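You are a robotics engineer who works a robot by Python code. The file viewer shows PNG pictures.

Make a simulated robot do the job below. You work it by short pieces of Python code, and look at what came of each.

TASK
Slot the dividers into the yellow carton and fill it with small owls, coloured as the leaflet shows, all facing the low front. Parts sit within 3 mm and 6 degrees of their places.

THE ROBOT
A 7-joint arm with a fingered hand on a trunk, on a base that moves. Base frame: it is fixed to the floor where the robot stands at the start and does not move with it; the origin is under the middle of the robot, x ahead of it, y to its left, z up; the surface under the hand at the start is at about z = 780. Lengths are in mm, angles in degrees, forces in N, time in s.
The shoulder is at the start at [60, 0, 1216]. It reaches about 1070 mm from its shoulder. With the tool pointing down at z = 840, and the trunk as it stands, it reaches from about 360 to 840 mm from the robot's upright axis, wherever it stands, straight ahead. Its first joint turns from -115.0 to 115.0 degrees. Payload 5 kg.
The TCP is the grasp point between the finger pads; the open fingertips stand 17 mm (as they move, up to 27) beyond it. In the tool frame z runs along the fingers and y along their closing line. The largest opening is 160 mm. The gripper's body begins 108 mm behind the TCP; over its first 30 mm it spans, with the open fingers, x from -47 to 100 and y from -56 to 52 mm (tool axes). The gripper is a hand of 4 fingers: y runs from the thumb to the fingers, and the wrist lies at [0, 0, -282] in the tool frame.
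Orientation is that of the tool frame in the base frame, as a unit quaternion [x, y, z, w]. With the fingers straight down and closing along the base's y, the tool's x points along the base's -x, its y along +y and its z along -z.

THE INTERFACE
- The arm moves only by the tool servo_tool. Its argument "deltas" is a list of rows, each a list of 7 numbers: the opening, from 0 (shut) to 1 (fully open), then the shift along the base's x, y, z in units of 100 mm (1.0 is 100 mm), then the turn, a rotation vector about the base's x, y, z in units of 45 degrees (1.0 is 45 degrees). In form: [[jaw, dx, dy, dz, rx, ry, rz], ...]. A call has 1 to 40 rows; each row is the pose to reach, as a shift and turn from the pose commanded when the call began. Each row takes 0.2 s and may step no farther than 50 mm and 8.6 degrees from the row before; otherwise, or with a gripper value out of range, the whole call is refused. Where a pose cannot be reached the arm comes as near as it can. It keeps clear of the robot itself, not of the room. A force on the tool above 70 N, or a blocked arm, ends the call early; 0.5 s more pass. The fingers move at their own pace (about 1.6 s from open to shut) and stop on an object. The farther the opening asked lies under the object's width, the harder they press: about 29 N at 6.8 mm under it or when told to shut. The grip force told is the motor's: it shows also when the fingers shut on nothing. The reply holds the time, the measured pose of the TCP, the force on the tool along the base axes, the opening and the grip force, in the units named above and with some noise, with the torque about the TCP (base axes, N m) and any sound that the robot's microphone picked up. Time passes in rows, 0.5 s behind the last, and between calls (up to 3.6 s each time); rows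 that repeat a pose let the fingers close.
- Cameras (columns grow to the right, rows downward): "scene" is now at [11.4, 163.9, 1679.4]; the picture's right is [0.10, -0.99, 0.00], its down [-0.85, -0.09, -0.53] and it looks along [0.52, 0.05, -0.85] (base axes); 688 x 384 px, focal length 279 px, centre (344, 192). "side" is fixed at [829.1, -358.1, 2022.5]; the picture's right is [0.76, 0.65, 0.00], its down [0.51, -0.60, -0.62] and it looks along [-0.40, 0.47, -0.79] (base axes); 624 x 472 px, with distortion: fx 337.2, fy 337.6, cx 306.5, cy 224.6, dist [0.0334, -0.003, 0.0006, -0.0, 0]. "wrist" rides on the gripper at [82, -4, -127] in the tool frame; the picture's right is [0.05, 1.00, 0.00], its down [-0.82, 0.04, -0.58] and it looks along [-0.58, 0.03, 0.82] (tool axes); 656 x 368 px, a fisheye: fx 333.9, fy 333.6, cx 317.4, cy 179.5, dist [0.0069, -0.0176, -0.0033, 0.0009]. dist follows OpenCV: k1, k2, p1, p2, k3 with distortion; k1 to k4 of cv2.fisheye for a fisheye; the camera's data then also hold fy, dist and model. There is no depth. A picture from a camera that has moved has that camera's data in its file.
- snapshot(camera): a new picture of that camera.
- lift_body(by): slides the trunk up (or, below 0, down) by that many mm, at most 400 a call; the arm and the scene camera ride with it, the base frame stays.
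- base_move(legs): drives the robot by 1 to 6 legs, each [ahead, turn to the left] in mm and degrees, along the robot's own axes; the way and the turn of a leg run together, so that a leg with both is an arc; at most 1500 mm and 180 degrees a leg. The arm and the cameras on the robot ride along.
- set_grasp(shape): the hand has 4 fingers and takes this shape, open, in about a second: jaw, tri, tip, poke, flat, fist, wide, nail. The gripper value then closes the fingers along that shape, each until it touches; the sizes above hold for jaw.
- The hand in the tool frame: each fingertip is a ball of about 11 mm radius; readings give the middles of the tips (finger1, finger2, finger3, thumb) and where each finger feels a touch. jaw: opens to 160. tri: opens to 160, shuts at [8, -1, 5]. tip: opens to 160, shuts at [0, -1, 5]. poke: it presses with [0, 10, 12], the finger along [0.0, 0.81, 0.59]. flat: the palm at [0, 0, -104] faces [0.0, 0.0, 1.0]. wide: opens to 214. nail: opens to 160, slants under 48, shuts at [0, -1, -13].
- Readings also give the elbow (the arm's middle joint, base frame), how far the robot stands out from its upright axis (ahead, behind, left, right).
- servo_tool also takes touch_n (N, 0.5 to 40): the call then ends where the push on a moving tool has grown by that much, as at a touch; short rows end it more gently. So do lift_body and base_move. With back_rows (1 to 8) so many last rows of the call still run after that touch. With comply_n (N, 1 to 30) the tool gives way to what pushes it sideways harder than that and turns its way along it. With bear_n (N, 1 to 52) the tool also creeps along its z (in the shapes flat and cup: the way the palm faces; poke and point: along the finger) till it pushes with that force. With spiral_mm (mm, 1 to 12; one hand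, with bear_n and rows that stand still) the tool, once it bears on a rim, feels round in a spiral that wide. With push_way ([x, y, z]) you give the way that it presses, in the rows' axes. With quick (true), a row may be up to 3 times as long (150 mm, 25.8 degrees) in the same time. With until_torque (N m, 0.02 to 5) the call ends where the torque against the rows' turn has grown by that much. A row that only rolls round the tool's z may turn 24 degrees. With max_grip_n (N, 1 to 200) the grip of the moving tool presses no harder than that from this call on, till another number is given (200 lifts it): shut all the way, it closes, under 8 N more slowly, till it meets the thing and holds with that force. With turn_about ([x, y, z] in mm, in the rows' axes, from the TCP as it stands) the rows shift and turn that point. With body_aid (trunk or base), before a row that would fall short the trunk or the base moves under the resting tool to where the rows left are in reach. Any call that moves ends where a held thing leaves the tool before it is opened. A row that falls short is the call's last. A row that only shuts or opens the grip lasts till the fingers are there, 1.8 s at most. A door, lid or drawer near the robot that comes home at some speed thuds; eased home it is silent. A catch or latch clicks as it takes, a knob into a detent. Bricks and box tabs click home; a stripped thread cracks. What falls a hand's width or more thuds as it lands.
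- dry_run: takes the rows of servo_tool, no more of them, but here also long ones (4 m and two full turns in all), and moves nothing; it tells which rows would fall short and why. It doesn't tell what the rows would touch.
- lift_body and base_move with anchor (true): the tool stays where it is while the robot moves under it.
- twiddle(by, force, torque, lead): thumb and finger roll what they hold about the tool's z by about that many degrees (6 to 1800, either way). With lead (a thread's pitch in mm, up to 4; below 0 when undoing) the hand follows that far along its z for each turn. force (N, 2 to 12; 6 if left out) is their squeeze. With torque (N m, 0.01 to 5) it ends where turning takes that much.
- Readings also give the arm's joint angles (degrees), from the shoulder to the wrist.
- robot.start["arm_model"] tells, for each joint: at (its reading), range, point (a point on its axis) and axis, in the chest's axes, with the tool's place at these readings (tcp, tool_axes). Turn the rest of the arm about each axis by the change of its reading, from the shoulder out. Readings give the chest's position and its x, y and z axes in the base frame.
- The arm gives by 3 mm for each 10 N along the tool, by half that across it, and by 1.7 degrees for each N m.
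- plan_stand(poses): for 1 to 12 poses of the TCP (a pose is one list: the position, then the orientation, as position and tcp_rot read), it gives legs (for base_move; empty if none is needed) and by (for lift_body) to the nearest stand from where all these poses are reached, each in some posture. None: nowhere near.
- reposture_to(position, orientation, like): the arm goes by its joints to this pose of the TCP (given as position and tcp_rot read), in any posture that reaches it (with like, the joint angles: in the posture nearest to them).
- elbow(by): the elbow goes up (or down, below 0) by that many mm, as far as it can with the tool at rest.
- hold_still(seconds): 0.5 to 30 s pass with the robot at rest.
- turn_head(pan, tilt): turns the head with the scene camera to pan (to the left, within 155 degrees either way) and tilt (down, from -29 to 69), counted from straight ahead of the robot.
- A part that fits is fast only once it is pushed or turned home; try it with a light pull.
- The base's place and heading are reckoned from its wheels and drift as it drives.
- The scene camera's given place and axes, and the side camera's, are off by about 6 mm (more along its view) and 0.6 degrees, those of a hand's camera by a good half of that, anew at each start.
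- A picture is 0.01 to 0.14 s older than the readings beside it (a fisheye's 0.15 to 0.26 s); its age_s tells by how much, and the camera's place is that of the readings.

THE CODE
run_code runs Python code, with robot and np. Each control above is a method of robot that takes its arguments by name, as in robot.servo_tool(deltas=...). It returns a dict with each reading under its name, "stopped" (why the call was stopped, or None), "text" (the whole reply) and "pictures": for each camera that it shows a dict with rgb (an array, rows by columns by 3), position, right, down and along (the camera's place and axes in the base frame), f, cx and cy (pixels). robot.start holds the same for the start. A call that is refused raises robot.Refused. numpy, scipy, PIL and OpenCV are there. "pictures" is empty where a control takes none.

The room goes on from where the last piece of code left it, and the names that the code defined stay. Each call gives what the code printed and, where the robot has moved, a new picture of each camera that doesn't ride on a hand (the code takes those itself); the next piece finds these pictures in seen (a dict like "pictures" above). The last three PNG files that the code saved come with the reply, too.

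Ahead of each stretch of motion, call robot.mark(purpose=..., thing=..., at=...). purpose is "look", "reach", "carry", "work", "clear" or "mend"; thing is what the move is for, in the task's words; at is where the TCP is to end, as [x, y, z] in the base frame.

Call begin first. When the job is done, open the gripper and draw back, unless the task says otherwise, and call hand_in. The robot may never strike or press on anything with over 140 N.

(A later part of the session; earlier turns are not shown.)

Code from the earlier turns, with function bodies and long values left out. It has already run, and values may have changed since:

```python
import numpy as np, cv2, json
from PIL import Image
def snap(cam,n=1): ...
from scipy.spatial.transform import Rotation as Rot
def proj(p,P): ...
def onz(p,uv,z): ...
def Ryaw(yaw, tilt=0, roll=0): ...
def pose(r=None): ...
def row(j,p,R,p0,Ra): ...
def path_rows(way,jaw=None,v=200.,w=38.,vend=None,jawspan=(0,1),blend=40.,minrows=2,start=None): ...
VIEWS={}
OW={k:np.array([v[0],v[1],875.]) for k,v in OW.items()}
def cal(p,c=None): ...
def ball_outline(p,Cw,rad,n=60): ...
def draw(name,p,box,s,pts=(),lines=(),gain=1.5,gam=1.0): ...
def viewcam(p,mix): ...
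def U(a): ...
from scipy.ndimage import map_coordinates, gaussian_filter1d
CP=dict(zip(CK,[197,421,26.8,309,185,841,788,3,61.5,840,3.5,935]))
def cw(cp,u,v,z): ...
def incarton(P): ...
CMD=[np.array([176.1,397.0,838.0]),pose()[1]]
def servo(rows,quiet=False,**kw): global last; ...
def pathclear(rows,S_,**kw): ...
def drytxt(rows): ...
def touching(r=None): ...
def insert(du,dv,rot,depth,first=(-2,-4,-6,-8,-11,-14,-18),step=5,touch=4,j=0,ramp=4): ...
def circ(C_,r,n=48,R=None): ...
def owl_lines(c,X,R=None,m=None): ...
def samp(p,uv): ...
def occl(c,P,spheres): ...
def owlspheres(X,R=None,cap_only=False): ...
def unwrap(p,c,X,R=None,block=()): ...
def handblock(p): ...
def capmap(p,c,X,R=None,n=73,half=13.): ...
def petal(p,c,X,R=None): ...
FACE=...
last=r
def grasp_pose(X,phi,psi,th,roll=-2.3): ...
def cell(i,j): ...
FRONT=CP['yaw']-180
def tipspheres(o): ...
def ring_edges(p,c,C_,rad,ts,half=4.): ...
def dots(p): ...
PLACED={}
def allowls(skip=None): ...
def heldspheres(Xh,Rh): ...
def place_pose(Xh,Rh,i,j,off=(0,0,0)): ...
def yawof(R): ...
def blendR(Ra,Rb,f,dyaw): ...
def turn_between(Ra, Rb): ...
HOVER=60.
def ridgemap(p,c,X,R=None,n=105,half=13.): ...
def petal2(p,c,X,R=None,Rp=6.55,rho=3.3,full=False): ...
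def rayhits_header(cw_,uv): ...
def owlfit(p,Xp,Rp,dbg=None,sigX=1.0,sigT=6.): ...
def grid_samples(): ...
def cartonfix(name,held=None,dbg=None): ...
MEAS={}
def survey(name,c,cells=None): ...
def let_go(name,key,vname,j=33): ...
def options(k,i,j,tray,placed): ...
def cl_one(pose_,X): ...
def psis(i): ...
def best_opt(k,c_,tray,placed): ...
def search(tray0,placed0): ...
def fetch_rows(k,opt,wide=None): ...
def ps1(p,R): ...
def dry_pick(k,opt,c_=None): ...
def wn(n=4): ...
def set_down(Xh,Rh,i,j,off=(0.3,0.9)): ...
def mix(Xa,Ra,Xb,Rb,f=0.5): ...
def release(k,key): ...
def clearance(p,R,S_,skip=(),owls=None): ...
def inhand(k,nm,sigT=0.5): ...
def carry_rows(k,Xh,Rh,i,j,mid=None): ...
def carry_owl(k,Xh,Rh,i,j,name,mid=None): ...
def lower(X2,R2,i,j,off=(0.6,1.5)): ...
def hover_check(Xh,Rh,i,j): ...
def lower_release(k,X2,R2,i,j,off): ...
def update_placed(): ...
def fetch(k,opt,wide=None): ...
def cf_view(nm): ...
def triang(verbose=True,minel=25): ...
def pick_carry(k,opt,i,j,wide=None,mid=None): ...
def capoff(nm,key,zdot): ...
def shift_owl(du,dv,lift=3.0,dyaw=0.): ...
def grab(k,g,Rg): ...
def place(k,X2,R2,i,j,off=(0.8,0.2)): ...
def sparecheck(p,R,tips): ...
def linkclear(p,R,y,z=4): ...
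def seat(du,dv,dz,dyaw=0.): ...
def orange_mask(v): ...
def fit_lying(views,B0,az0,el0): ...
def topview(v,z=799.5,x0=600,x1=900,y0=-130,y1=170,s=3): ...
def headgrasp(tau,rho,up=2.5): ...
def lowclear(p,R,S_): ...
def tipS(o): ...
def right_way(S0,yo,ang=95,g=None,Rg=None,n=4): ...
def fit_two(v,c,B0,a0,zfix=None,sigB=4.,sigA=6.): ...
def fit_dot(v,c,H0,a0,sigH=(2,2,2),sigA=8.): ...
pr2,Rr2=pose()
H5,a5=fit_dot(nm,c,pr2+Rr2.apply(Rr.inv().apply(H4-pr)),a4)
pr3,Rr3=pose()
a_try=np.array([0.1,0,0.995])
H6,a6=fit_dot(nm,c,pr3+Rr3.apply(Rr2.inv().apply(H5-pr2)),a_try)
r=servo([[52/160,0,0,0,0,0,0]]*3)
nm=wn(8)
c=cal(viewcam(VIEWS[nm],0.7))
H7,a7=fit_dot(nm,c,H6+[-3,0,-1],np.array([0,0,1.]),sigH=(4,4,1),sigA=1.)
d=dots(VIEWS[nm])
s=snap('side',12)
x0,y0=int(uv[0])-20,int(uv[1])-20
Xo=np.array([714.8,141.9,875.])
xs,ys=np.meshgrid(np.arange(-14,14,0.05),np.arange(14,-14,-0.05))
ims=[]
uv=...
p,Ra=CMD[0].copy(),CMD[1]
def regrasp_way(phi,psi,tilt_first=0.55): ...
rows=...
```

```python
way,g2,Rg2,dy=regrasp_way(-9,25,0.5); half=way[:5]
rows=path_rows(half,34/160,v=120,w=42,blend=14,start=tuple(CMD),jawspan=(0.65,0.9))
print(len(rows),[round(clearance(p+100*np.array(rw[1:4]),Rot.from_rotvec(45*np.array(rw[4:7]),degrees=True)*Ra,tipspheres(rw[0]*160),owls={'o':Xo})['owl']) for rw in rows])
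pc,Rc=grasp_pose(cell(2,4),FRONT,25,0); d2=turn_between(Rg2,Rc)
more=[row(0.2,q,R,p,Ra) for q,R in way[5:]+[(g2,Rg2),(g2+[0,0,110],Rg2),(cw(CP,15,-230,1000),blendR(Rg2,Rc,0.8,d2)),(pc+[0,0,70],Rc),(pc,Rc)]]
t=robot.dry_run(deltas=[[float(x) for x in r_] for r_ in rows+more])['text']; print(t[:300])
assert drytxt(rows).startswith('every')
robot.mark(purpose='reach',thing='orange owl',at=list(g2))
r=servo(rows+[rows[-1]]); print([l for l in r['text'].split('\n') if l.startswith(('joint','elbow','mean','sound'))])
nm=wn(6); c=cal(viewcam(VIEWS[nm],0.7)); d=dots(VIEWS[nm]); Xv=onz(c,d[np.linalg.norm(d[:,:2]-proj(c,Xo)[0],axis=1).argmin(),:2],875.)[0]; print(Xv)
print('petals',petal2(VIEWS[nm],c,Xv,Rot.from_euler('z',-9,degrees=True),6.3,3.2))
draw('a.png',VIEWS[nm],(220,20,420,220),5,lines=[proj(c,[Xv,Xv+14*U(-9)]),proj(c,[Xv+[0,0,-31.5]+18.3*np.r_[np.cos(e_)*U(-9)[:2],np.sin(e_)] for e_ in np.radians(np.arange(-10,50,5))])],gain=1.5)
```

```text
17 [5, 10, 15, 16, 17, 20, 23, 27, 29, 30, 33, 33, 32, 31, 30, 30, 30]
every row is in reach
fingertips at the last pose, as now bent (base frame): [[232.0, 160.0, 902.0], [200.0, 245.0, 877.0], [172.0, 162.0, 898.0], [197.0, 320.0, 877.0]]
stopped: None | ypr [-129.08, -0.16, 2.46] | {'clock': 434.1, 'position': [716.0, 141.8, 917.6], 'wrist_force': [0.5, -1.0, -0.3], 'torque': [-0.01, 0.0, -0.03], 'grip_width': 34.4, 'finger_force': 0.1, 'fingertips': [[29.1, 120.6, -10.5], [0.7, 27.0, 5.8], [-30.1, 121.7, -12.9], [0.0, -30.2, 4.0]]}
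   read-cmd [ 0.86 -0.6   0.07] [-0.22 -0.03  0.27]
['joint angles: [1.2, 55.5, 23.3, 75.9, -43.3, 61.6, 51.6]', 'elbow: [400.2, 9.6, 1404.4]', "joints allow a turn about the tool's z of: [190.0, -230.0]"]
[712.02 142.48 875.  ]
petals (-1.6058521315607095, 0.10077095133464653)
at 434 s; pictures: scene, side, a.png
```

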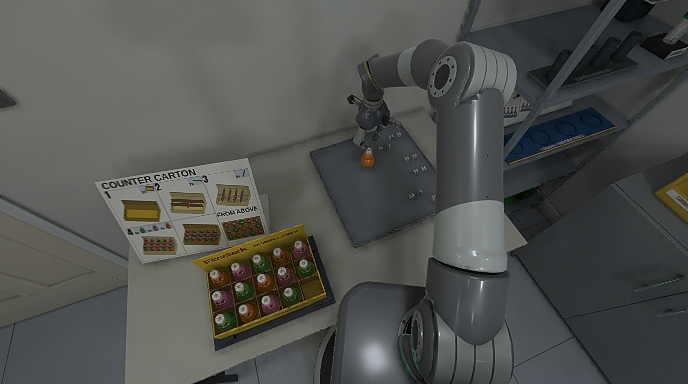

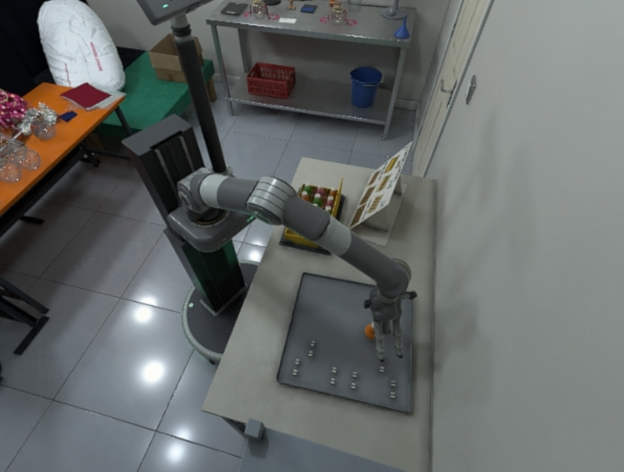

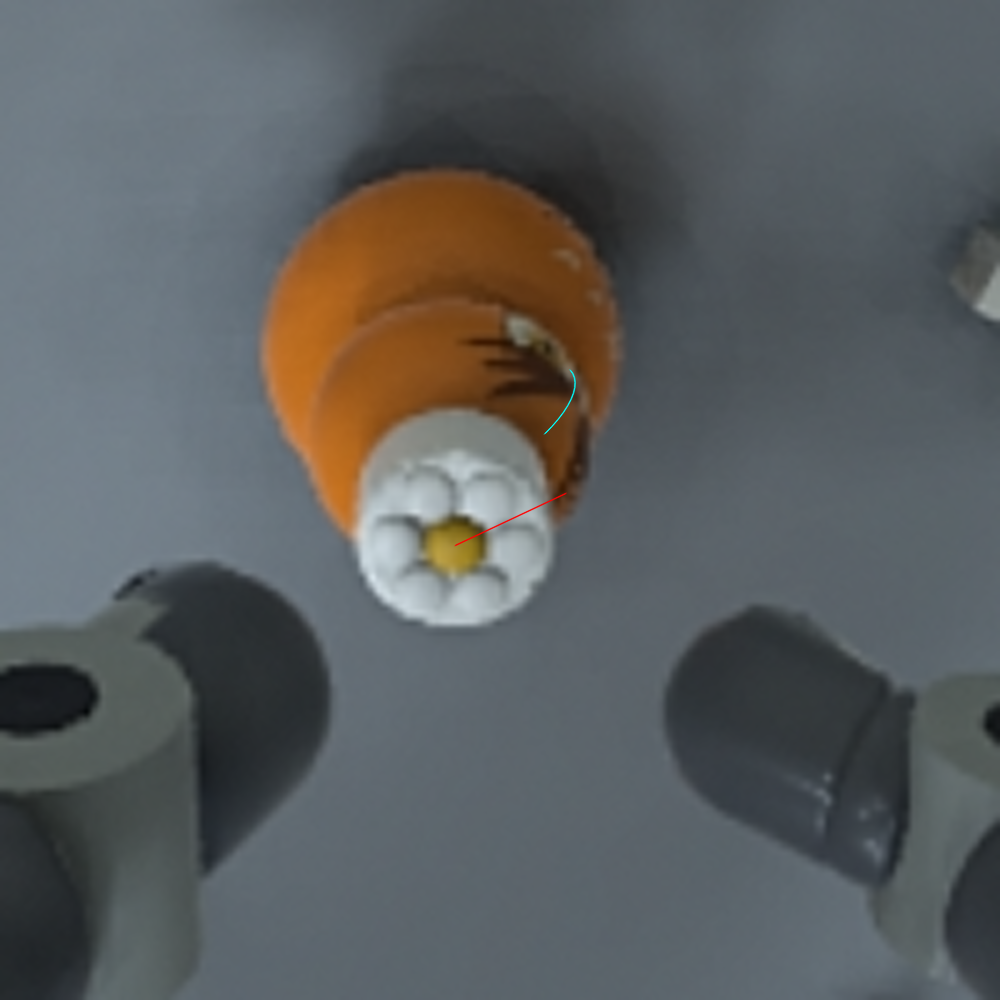

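```python
k='r2c2'; FACE[k]=349.4; OW[k]=np.array([712.6,142.3,875.]); g,Rg=grasp_pose(OW[k],FACE[k],25,0)
p,Ra=CMD[0].copy(),CMD[1]; dy=turn_between(Ra,Rg)
way=[(g+[0,0,43],blendR(Ra,Rg,0.5,dy)),(g+[0,0,36],blendR(Ra,Rg,0.9,dy)),(g+[0,0,26],Rg)]
rows=path_rows(way,None,v=120,w=42,blend=14,start=tuple(CMD)); a=pathclear(rows,tipspheres(34),owls={k:OW[k]}); print(dy,a); assert drytxt(rows).startswith('every') and a['room'][0]>15
r=servo(rows+[rows[-1]]*2); nm=wn(6); c=cal(viewcam(VIEWS[nm],0.7)); d=dots(VIEWS[nm]); Xv=onz(c,d[np.linalg.norm(d[:,:2]-proj(c,OW[k])[0],axis=1).argmin(),:2],875.)[0]; print(Xv)
print('petals',petal2(VIEWS[nm],c,Xv,Rot.from_euler('z',FACE[k],degrees=True),6.3,3.2)); print([l for l in r['text'].split('\n') if l.startswith(('joint','elbow','mean','sound'))])
draw('a.png',VIEWS[nm],(0,0,656,368),2,lines=[proj(c,[Xv,Xv+14*U(FACE[k])])],gain=1.5)
```

```text
93.74826873819762 {'header': (310.4, 15.0), 'walls': (350.1, 15.0), 'leaflet': (285.3, 9.0), 'owl': (13.6, 15.0), 'room': (68.7, 12.0)}
stopped: None | ypr [-35.63, 0.16, 2.36] | {'clock': 437.6, 'position': [712.6, 143.5, 899.0], 'wrist_force': [0.4, 0.0, -0.4], 'torque': [0.0, 0.01, 0.01], 'grip_width': 34.6, 'finger_force': 0.0, 'fingertips': [[29.7, 124.3, -13.8], [0.3, 26.8, 6.8], [-30.1, 122.4, -12.2], [0.0, -30.2, 4.0]]}
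   read-cmd [-0.35  0.71  0.47] [ 0.14  0.09 -0.03]
[711.91 143.03 875.  ]
petals (0.8345355843935494, 0.19789475738273293)
['mean force: [-0.04, -0.08, 0.1]', 'joint angles: [10.8, 60.9, 37.7, 76.7, -56.2, 63.0, -36.9]', 'elbow: [410.7, -42.8, 1377.8]', "joints allow a turn about the tool's z of: [290.0, -140.0]"]
at 438 s; pictures: scene, side, a.png
```

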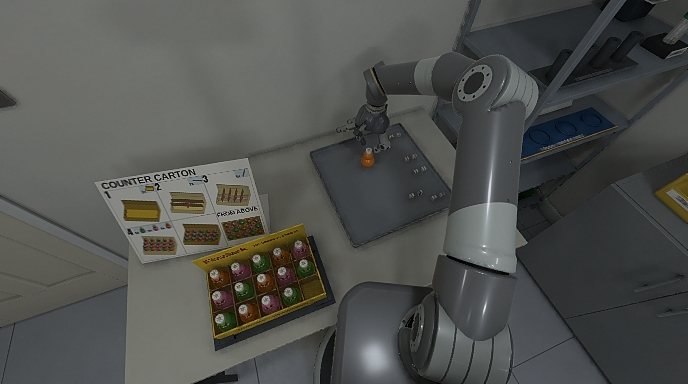

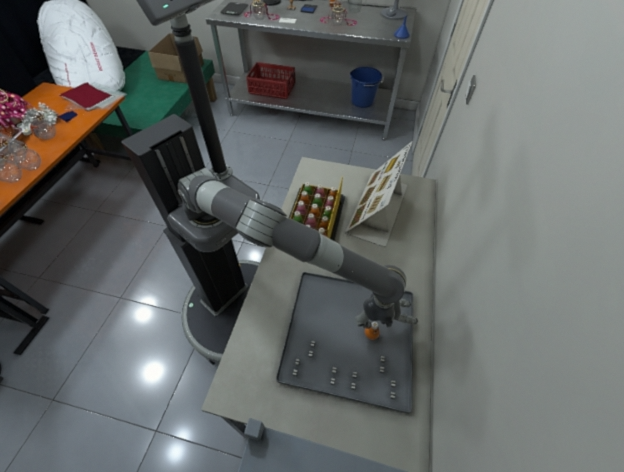

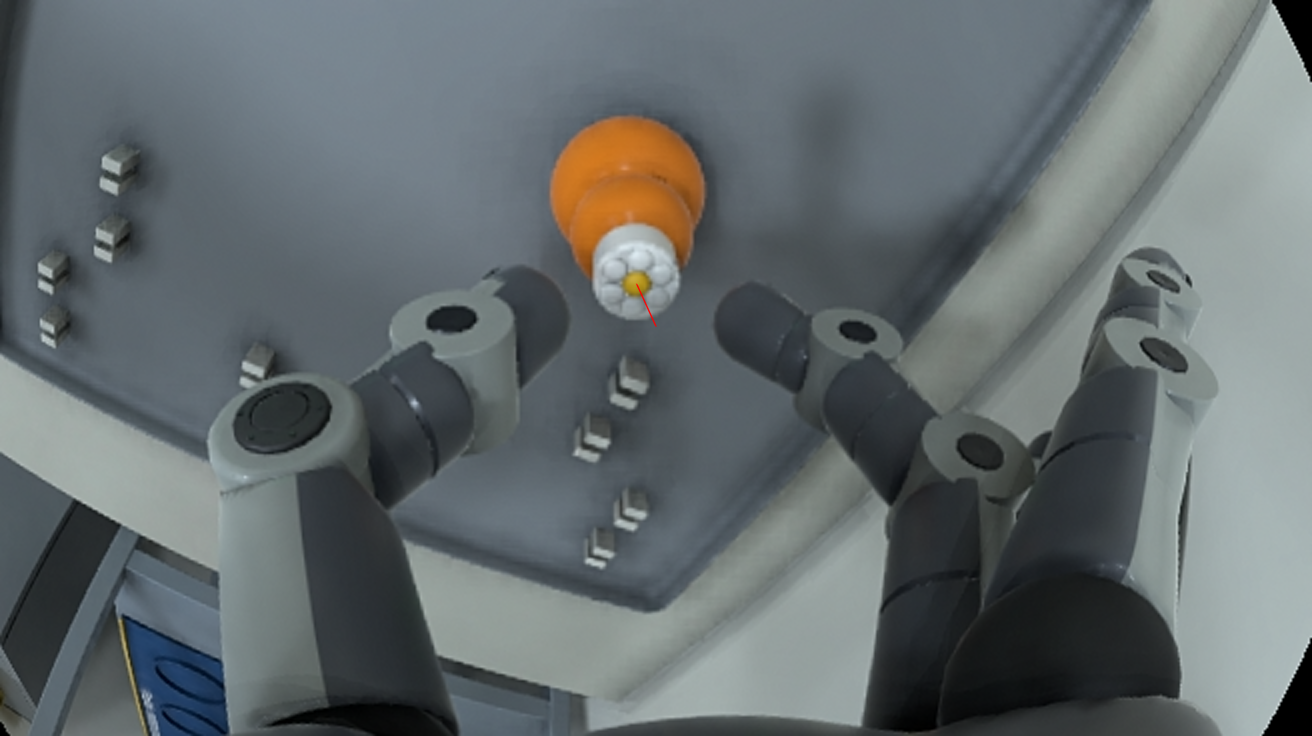

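```python
OW[k]=np.array([712.0,142.8,875.]); FACE[k]=350.0; g,Rg=grasp_pose(OW[k],349.4,25,0)
Xh,Rh=grab(k,g+[0,0,0.5],Rg)
rows,pt,ok=carry_rows(k,Xh,Rh,2,4)
if ok:
    p,Ra=CMD[0].copy(),CMD[1]; pf,Rf=place_pose(Xh,Rh,2,4); d=drytxt(rows+[row(0,pf+[0,0,30],Rf,p,Ra),row(0,pf-[0,0,2],Rf,p,Ra)]); print(d)
    if d.startswith('every'):
        carry_owl(k,Xh,Rh,2,4,'orange owl'); X2,R2,bias=hover_check(Xh,Rh,2,4); print([l for l in last['text'].split('\n') if l.startswith(('joint','elbow','mean','sound'))])
```

```text
down [ 0.05  0.11 -0.03] [-0.3, 0.3, 0.2]
grip 18.6 12.0 touch [None, [1.4, 9.5, 5.4], None, [-1.2, -11.4, 3.9]] [-0.1, 0.4, -0.7]
w129 caps [] seen-cmd [-0.26  0.12 -0.07] [-0.06  0.15 -0.03]
owl in hand: dot [-1.2  -0.96 -1.79] moved [-0.92 -0.49  0.28] tilt [0.42 0.06] yaw +1.4 (q 0.14) edges 38 med 0.29
25 turn -145 {'header': (83.1, 17.7), 'walls': (82.7, 25.0), 'leaflet': (130.9, 25.0), 'owl': (51.4, 25.0), 'room': (71.7, 3.0)} {'header': (66.4, 18.0), 'walls': (18.2, 25.0), 'leaflet': (155.8, 18.0), 'owl': (21.5, 25.0), 'room': (181.2, 3.0)} would fall short: row 23, 24, 25 (row 23: the arm would meet the robot's body; short by 11.0 mm and 0.0 degrees; another posture of the arm reaches the last pose; with body_aid the robot looks for a place from which the rows are in reach)
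at 441 s; pictures: scene, side, a.png
```

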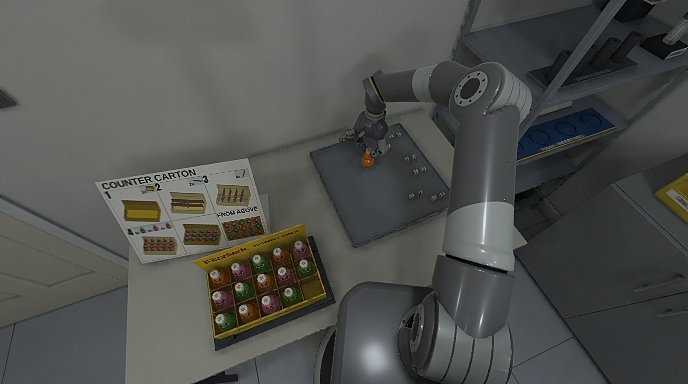

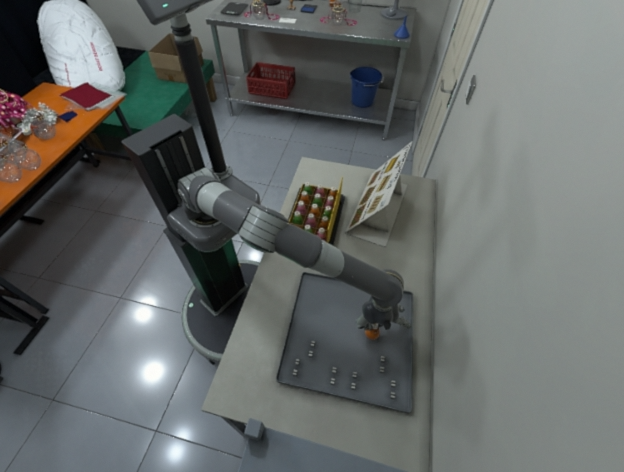

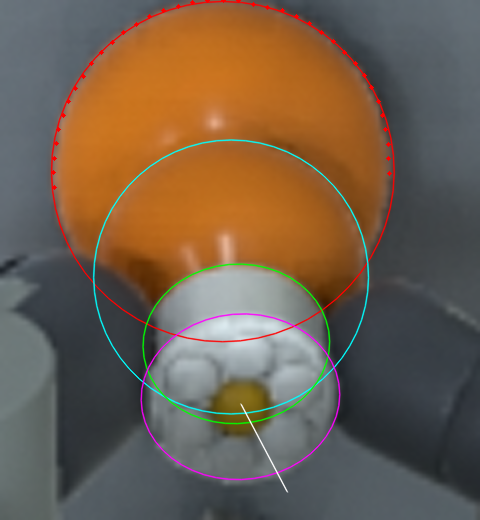

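```python
p,Ra=CMD[0].copy(),CMD[1]; pt,Rt=place_pose(Xh,Rh,2,4,(0,0,HOVER)); pf,Rf=place_pose(Xh,Rh,2,4); dy=turn_between(Ra,Rt); cu,cv,_=incarton(pt)[0]
print(pt,ps1(pt,Rt),'|',ps1(pf,Rf))
def try_way(P,fr,v=220,w=40):
    way=[(q,blendR(Ra,Rt,f,dy)) for q,f in zip(P,fr)]
    rows=path_rows(way,0,v=v,w=w,blend=20,start=tuple(CMD))
    ext=[row(0,pt-[0,0,h],Rf,p,Ra) for h in(10,20,30,40,50,62)]
    t=robot.dry_run(deltas=[[float(x) for x in r_] for r_ in rows+ext])['text'].split('fingertips')[0].strip()
    b=pathclear(rows,heldspheres(Xh,Rh),owls=PLACED); print(len(rows),b['owl'],b['walls'],b['header'],t[:170]); return rows
up=np.array([p[0],p[1],930.])
for P,fr in [([up,cw(CP,15,-260,960),cw(CP,cu,cv-60,955),pt],[0,.9,1,1]),
             ([up,cw(CP,30,-215,1000),cw(CP,cu+30,cv-10,1000),pt+[0,0,35],pt],[0,.85,1,1,1]),
             ([up,cw(CP,15,-260,950),cw(CP,cu+15,cv-50,945),pt],[0,.75,.93,1]),
             ([up,cw(CP,15,-260,950),cw(CP,cu+15,cv-50,945),pt],[0,1,1,1]),
             ([up,cw(CP,15,-230,1000),pt+[0,0,10],pt],[0,.8,1,1])]:
    try_way(P,fr)
```

```text
[199.36 281.83 942.01] ok | ok
25 (21.5, 25.0) (12.7, 23.3) (99.2, 19.7) every row is in reach
25 (21.5, 25.0) (18.2, 25.0) (56.2, 18.7) every row is in reach
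23 (19.8, 21.7) (8.9, 21.0) (95.7, 18.0) every row is in reach
26 (19.6, 24.7) (8.8, 24.0) (94.8, 21.7) every row is in reach
23 (16.1, 20.7) (18.2, 23.0) (76.7, 17.3) every row is in reach
at 441 s; pictures: scene, side
```

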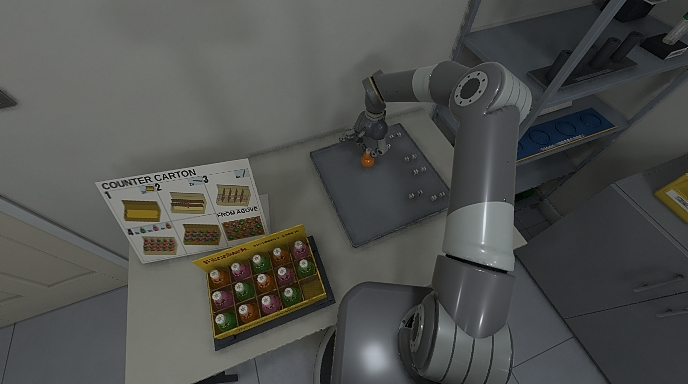

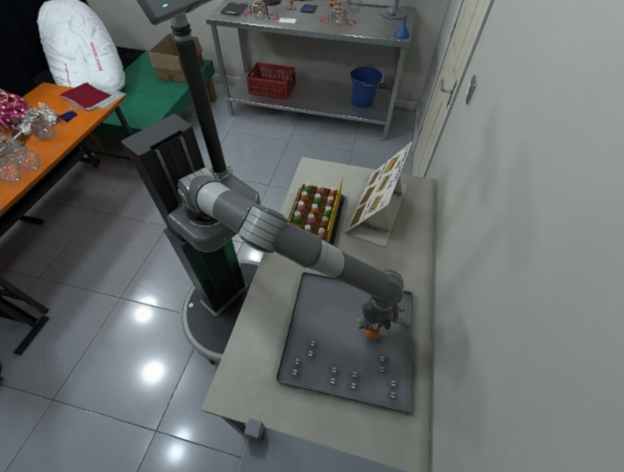

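```python
rows=try_way([up,cw(CP,30,-215,1000),cw(CP,cu+30,cv-10,1000),pt+[0,0,35],pt],[0,.85,1,1,1]); print(pathclear(rows,tipspheres(20),owls=PLACED))
robot.mark(purpose='carry',thing='orange owl',at=list(pf)); OW.pop(k,None)
r=servo(rows+[rows[-1]]*2); X2,R2,bias=hover_check(Xh,Rh,2,4); print([l for l in last['text'].split('\n') if l.startswith(('joint','elbow','mean','sound','short'))])
```

```text
25 (21.5, 25.0) (18.2, 25.0) (56.2, 18.7) every row is in reach
{'header': (72.7, 17.7), 'walls': (82.7, 25.0), 'leaflet': (117.5, 18.7), 'owl': (51.4, 25.0), 'room': (71.7, 2.0)}
stopped: None | ypr [179.77, -0.23, 1.72] | {'clock': 446.7, 'position': [199.2, 280.6, 944.5], 'wrist_force': [0.8, 0.0, 0.2], 'torque': [0.02, 0.01, 0.03], 'grip_width': 18.4, 'finger_force': 12.3, 'fingertips': [[30.0, 93.8, 4.8], [-0.3, 18.2, 5.8], [-30.2, 94.0, 5.1], [0.6, -21.7, 3.9]]}
    ['touch: [-, [1.3, 10.9, 5.5], -, [-1.3, -12.3, 4.3]]']
   read-cmd [-0.16 -1.23  2.49] [0.09 0.08 0.14]
owl in hand: dot [-1.18 -0.94 -1.74] moved [0.01 0.02 0.04] tilt [0.03 0.53] yaw +0.5 (q 0.18) edges 39 med 0.18
grid fix w130 [-1.31  0.61  1.47 -0.04  0.04  0.07] n 51 med 0.09
w130 seen-read (u,v,z) [-1.02  1.32 -0.81] read-cmd [-0.69 -1.03  2.49]
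  cell (0, 2) du +0.6 dv +0.4 yaw -0.0 (q 0.18, el 49)
  cell (1, 2) du +1.7 dv -1.3 yaw +0.4 (q 0.12, el 50)
  cell (1, 3) du -0.3 dv +1.8 yaw +0.7 (q 0.15, el 63)
  cell (2, 2) du +0.8 dv -0.5 yaw -3.1 (q 0.11, el 47)
['mean force: [-0.08, 0.06, -0.23]', 'joint angles: [-39.0, 17.4, 26.4, 143.1, -27.1, 28.3, 165.8]', 'elbow: [163.6, 105.6, 1576.6]', "joints allow a turn about the tool's z of: [50.0, -240.0]"]
at 447 s; pictures: scene, side, a.png
```

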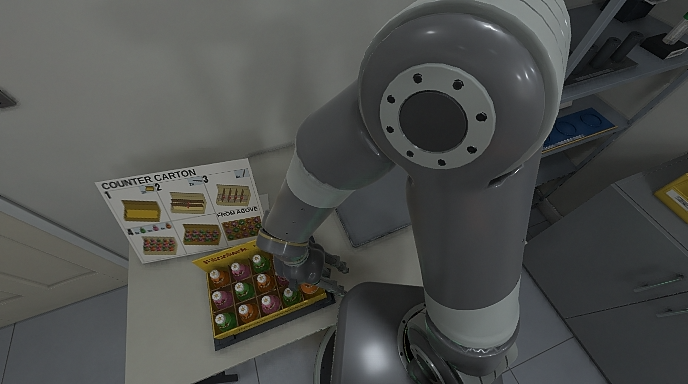

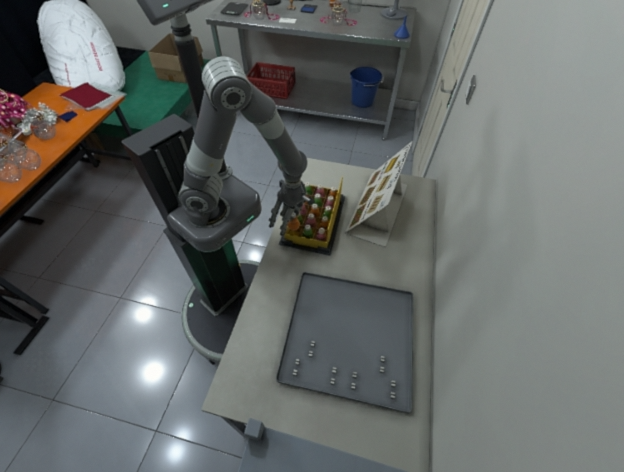

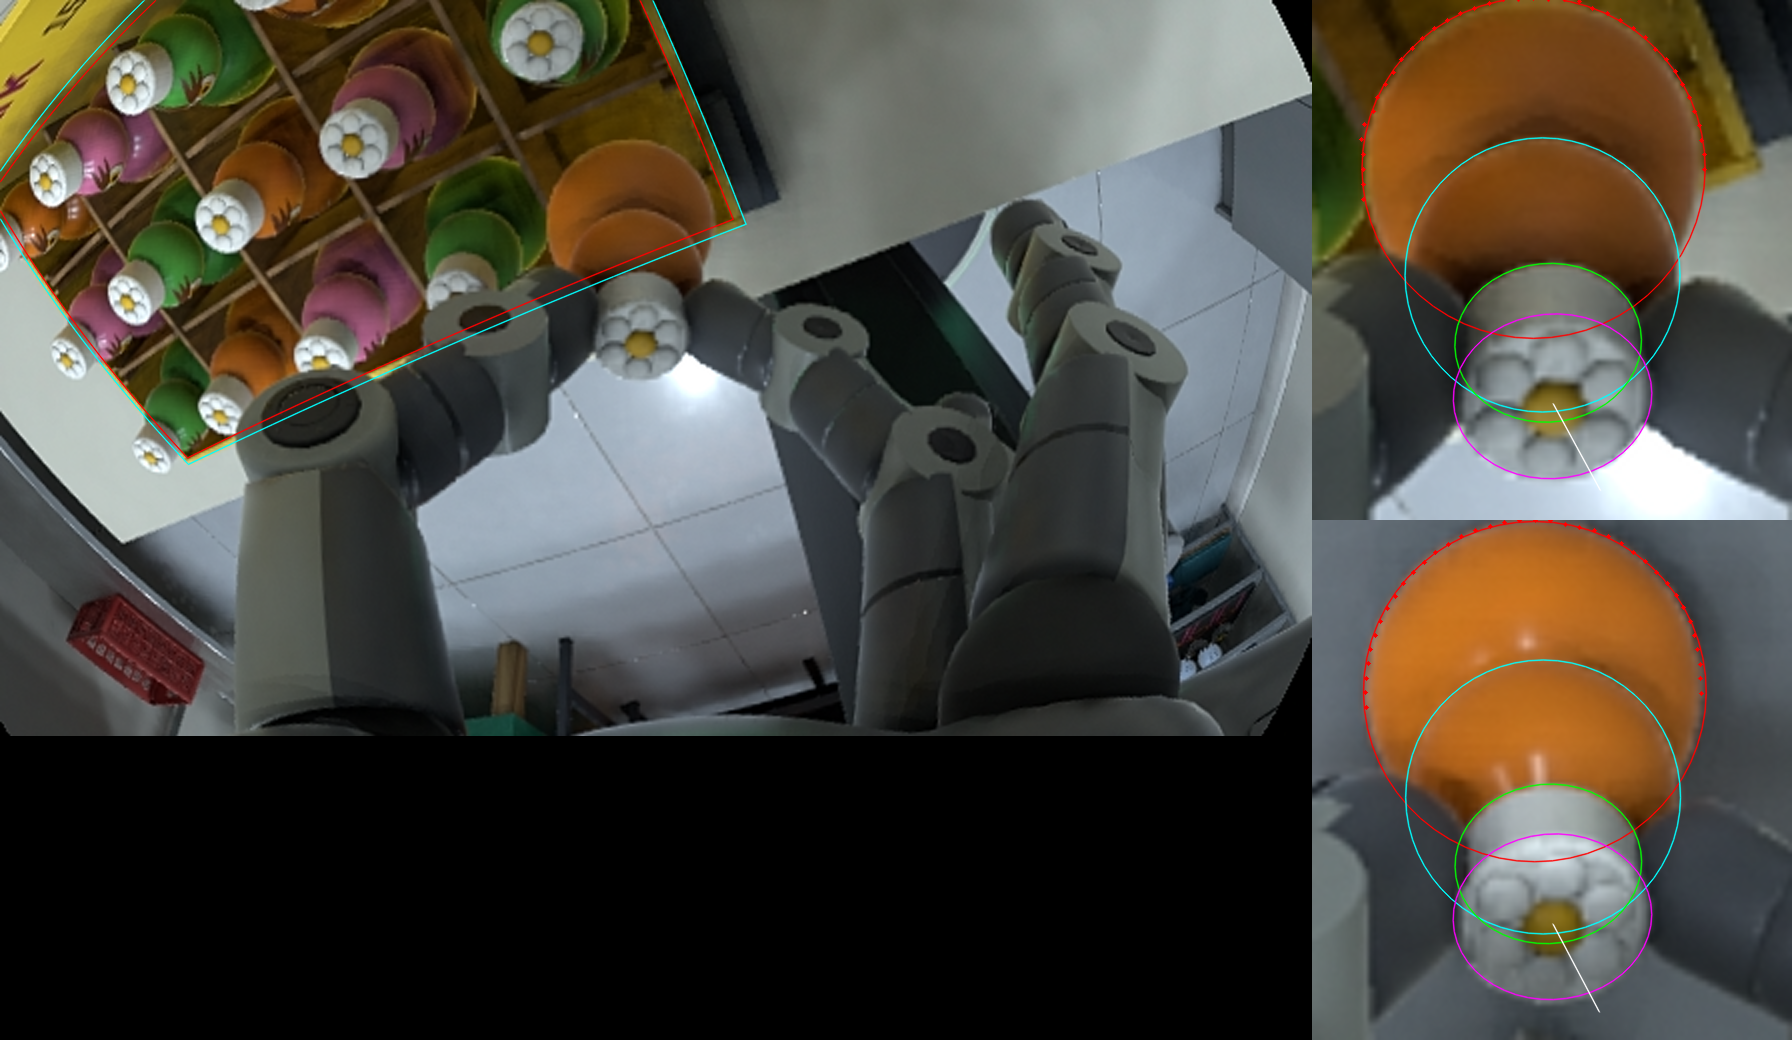

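```python
MEAS[(2,2)].pop(); place(k,X2,R2,2,4,(0.7,-0.8))
```

```text
correction [  0.67  -0.78 -59.96] [-0.21  0.49 -0.53]
{'header': (86.7, 13.0), 'walls': (26.5, 13.0), 'leaflet': (127.5, 5.3), 'owl': (18.7, 14.0), 'room': (489.8, 14.0)}
grid fix w131 [-0.75  0.37  0.73  0.11  0.05  0.11] n 45 med 0.18
before seating: off [ 1.11 -0.86  3.14] read-cmd [0.56 0.01 1.25] yaw +1.2 cap moved in hand px 1.3 force [0.4, 0.7, 0.7] 5.3
seated: force [0.1, 0.0, -0.2] None grip 18.2
grid fix w132 [-1.37 -0.   -0.83  0.02 -0.09  0.03] n 44 med 0.07
w132 cap off [-0.58 -0.59  0.1 ] yaw +0.3 hand [ 0.62 -1.64 -0.79]
opened 32.7 [[30.5, 124.8, -14.5], [-0.7, 27.0, 5.6], [-29.7, 124.1, -13.3], [-0.1, -29.4, 3.6]] touch None [0.2, 0.1, 0.0]
grid fix w133 [-1.54  0.31  0.47 -0.01 -0.04  0.01] n 42 med 0.12
  cell (1, 3) du -0.1 dv +1.8 yaw +0.5 (q 0.17, el 52)
  cell (1, 4) du +0.1 dv -0.4 yaw +0.6 (q 0.18, el 73)
  cell (2, 4) du +0.9 dv +1.3 yaw -0.5 (q 0.15, el 55)
at 453 s; pictures: scene, side, b.png, a.png
```

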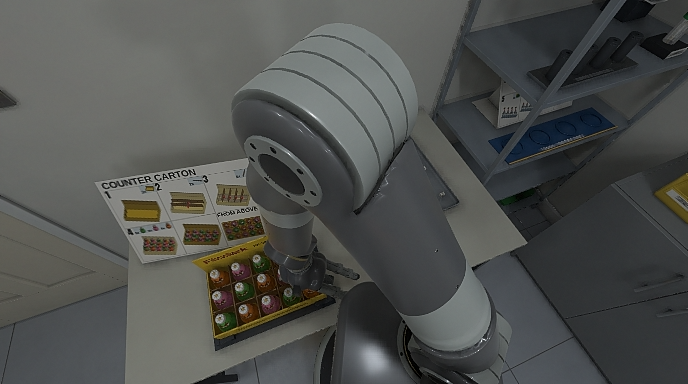

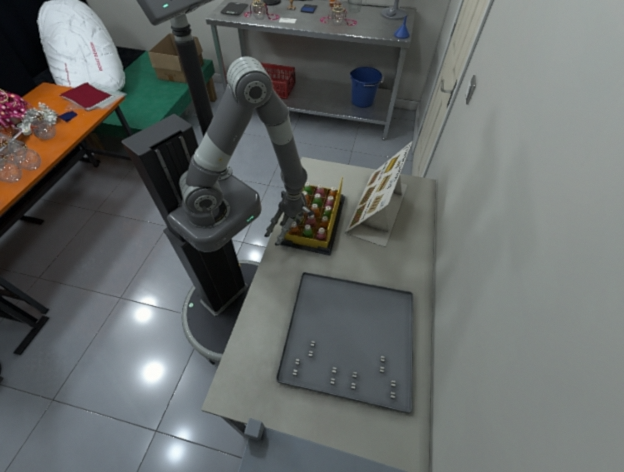

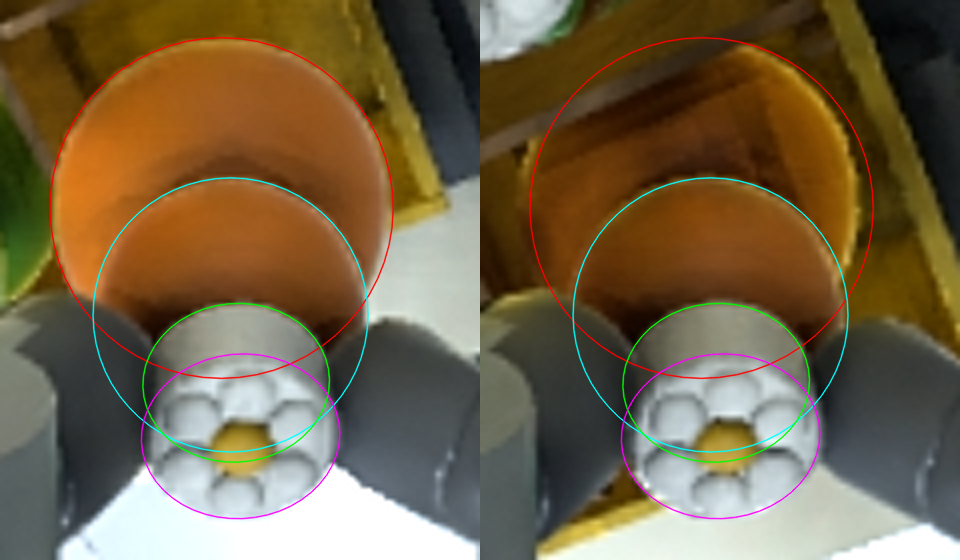

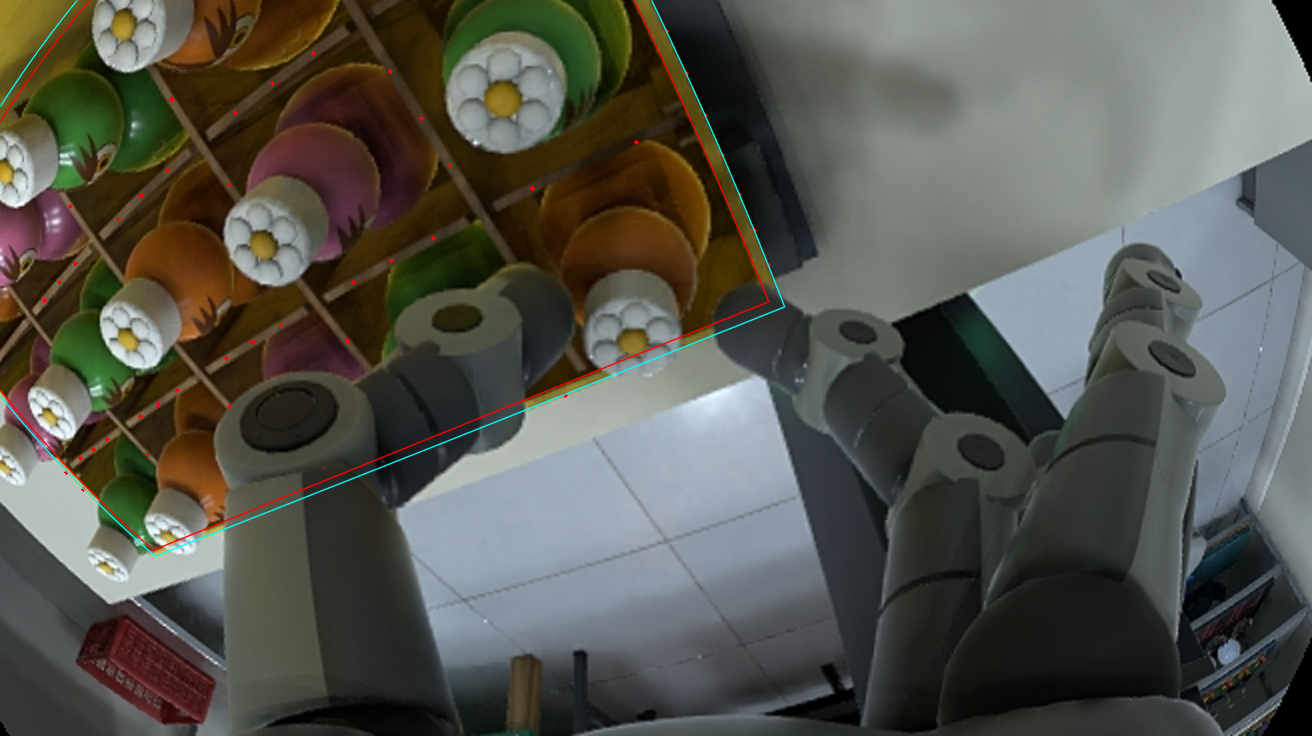

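```python
update_placed(); p,Ra=CMD[0].copy(),CMD[1]; ty=Ra.apply([0,1.,0])
way=[(p+[0,0,22]-1.2*ty,Ra),(p+[0,0,55]-1.2*ty+4*U(CP['yaw']),Ra),(cw(CP,5,-140,1005),Rot.from_euler('z',14,degrees=True)*Ra)]
rows=path_rows(way,None,v=170,w=40,blend=12,start=tuple(CMD)); a=pathclear(rows,tipspheres(33),owls=PLACED); d=drytxt(rows); print(len(rows),a,d)
assert d.startswith('every') and a['header'][0]>20 and not touching()
robot.mark(purpose='clear',thing='yellow carton',at=list(way[-1][0]))
r=servo(rows+[rows[-1]]*2); nm=wn(8); c,n=cartonfix(nm,dbg='a.png'); survey(nm,c); x=triang(False)
```

```text
8 {'header': (85.4, 0.0), 'walls': (22.9, 0.0), 'leaflet': (104.0, 6.0), 'owl': (1.9, 0.0), 'room': (418.7, 8.0)} every row is in reach
stopped: None | ypr [-167.61, -0.67, 1.89] | {'clock': 454.8, 'position': [264.8, 297.4, 1008.5], 'wrist_force': [-0.5, -0.7, 0.3], 'torque': [0.03, 0.03, 0.01], 'grip_width': 33.1, 'finger_force': 0.1, 'fingertips': [[30.2, 124.5, -15.0], [-0.7, 27.0, 5.6], [-29.5, 125.1, -14.5], [-0.1, -29.4, 3.6]]}
   read-cmd [-0.5  -1.04  3.5 ] [0.13 0.06 0.05]
grid fix w134 [-0.84 -0.41  1.37  0.02 -0.03  0.05] n 69 med 0.14
  cell (0, 0) du -0.3 dv -2.0 yaw +1.6 (q 0.10, el 42)
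  cell (0, 1) du -1.0 dv +0.7 yaw -1.2 (q 0.10, el 49)
  cell (0, 2) du +0.7 dv +0.3 yaw +0.1 (q 0.10, el 58)
  cell (0, 3) du -0.1 dv +0.7 yaw +0.5 (q 0.12, el 69)
  cell (1, 2) du +1.7 dv -1.4 yaw +0.9 (q 0.10, el 55)
  cell (1, 3) du -0.3 dv +1.7 yaw +0.4 (q 0.09, el 63)
  cell (2, 2) du +0.6 dv -0.4 yaw +0.8 (q 0.13, el 49)
dot height rel. ZC -0.15 (ZOFF 0.10)
(0, 0) du -0.3 dv -1.5 
(0, 1) du -1.0 dv +1.0 
(2, 0) du -1.7 dv -0.5 
(0, 2) du +0.8 dv +0.5 
(0, 3) du -0.2 dv +0.8 
(1, 0) du -1.8 dv -0.2 
(1, 1) du +0.1 dv +0.4 
(1, 2) du +1.9 dv -0.9 
(1, 3) du -0.1 dv +2.0 
(0, 4) du -0.4 dv -2.3 
(1, 4) du +0.2 dv -0.3 
(2, 1) du -0.0 dv +0.4 
(2, 2) du +0.7 dv -0.1 
(2, 3) du -0.2 dv +0.2 
(2, 4) du +0.7 dv +1.4
at 455 s; pictures: scene, side, a.png
```

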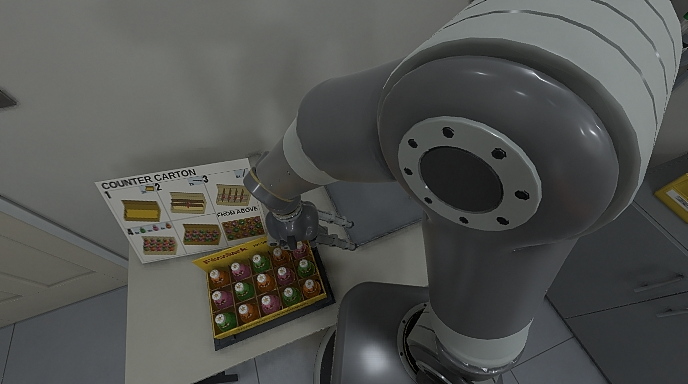

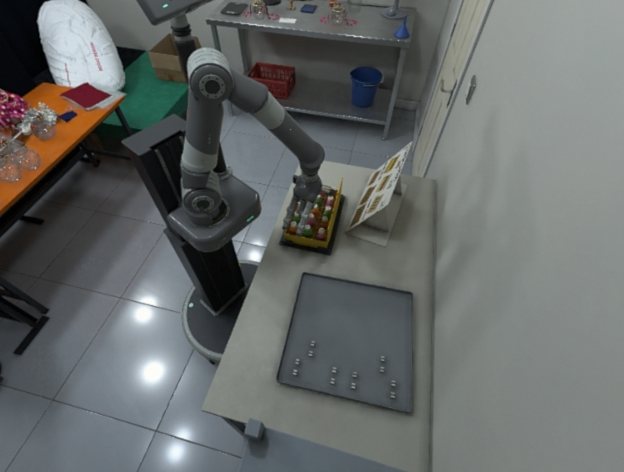

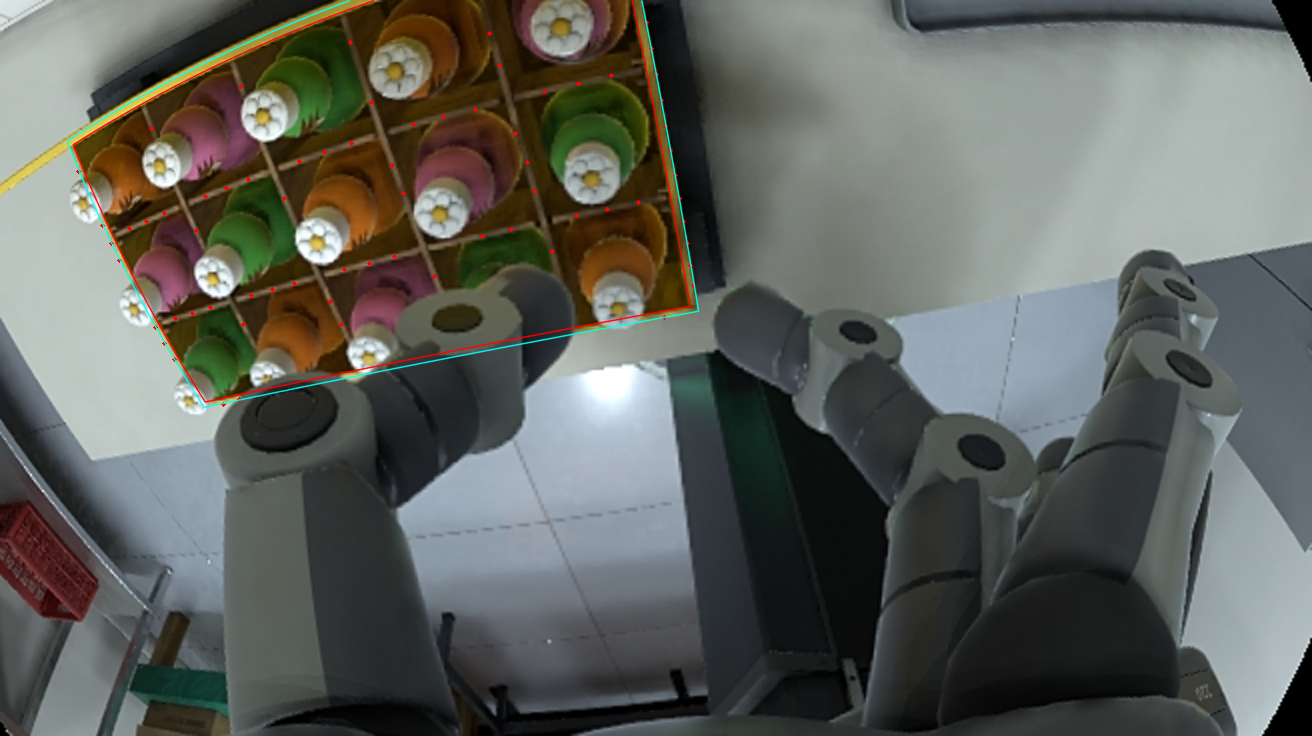

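```python
p,Ra=CMD[0].copy(),CMD[1]
way=[(np.array([490.,150.,1010.]),Rot.from_euler('z',15,degrees=True)*Ra)]
rows=path_rows(way,1.0,v=200,w=40,start=tuple(CMD),jawspan=(0.25,1.0)); a=pathclear(rows,tipspheres(120),owls=PLACED); d=drytxt(rows); print(len(rows),a,d)
assert d.startswith('every') and a['header'][0]>20
robot.mark(purpose='clear',thing='yellow carton',at=list(way[-1][0]))
r=servo(rows+[rows[-1]]*2)
s=snap('scene',16); a_=np.clip(np.asarray(s['rgb'],float)*1.6,0,255).astype(np.uint8)
Image.fromarray(a_[215:355,185:345]).resize((1440,1260),Image.LANCZOS).save('a.png')
Image.fromarray(a_[150:270,90:275]).resize((1480,960),Image.LANCZOS).save('b.png')
```

```text
10 {'header': (53.6, 4.3), 'walls': (143.7, 4.0), 'leaflet': (90.8, 3.7), 'owl': (103.9, 0.0), 'room': (293.2, 10.0)} every row is in reach
stopped: None | ypr [-152.58, -0.82, 1.92] | {'clock': 457.6, 'position': [489.8, 149.3, 1011.0], 'wrist_force': [-0.3, 0.8, -0.1], 'torque': [0.0, 0.01, -0.01], 'grip_width': 158.0, 'finger_force': 0.0, 'fingertips': [[30.2, 124.5, -15.0], [0.0, 90.1, 6.4], [-29.5, 125.1, -14.5], [0.2, -89.7, 4.8]]}
   read-cmd [-0.2 -0.7  1. ] [0.01 0.22 0.08]
at 458 s; pictures: scene, side, a.png, b.png
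```

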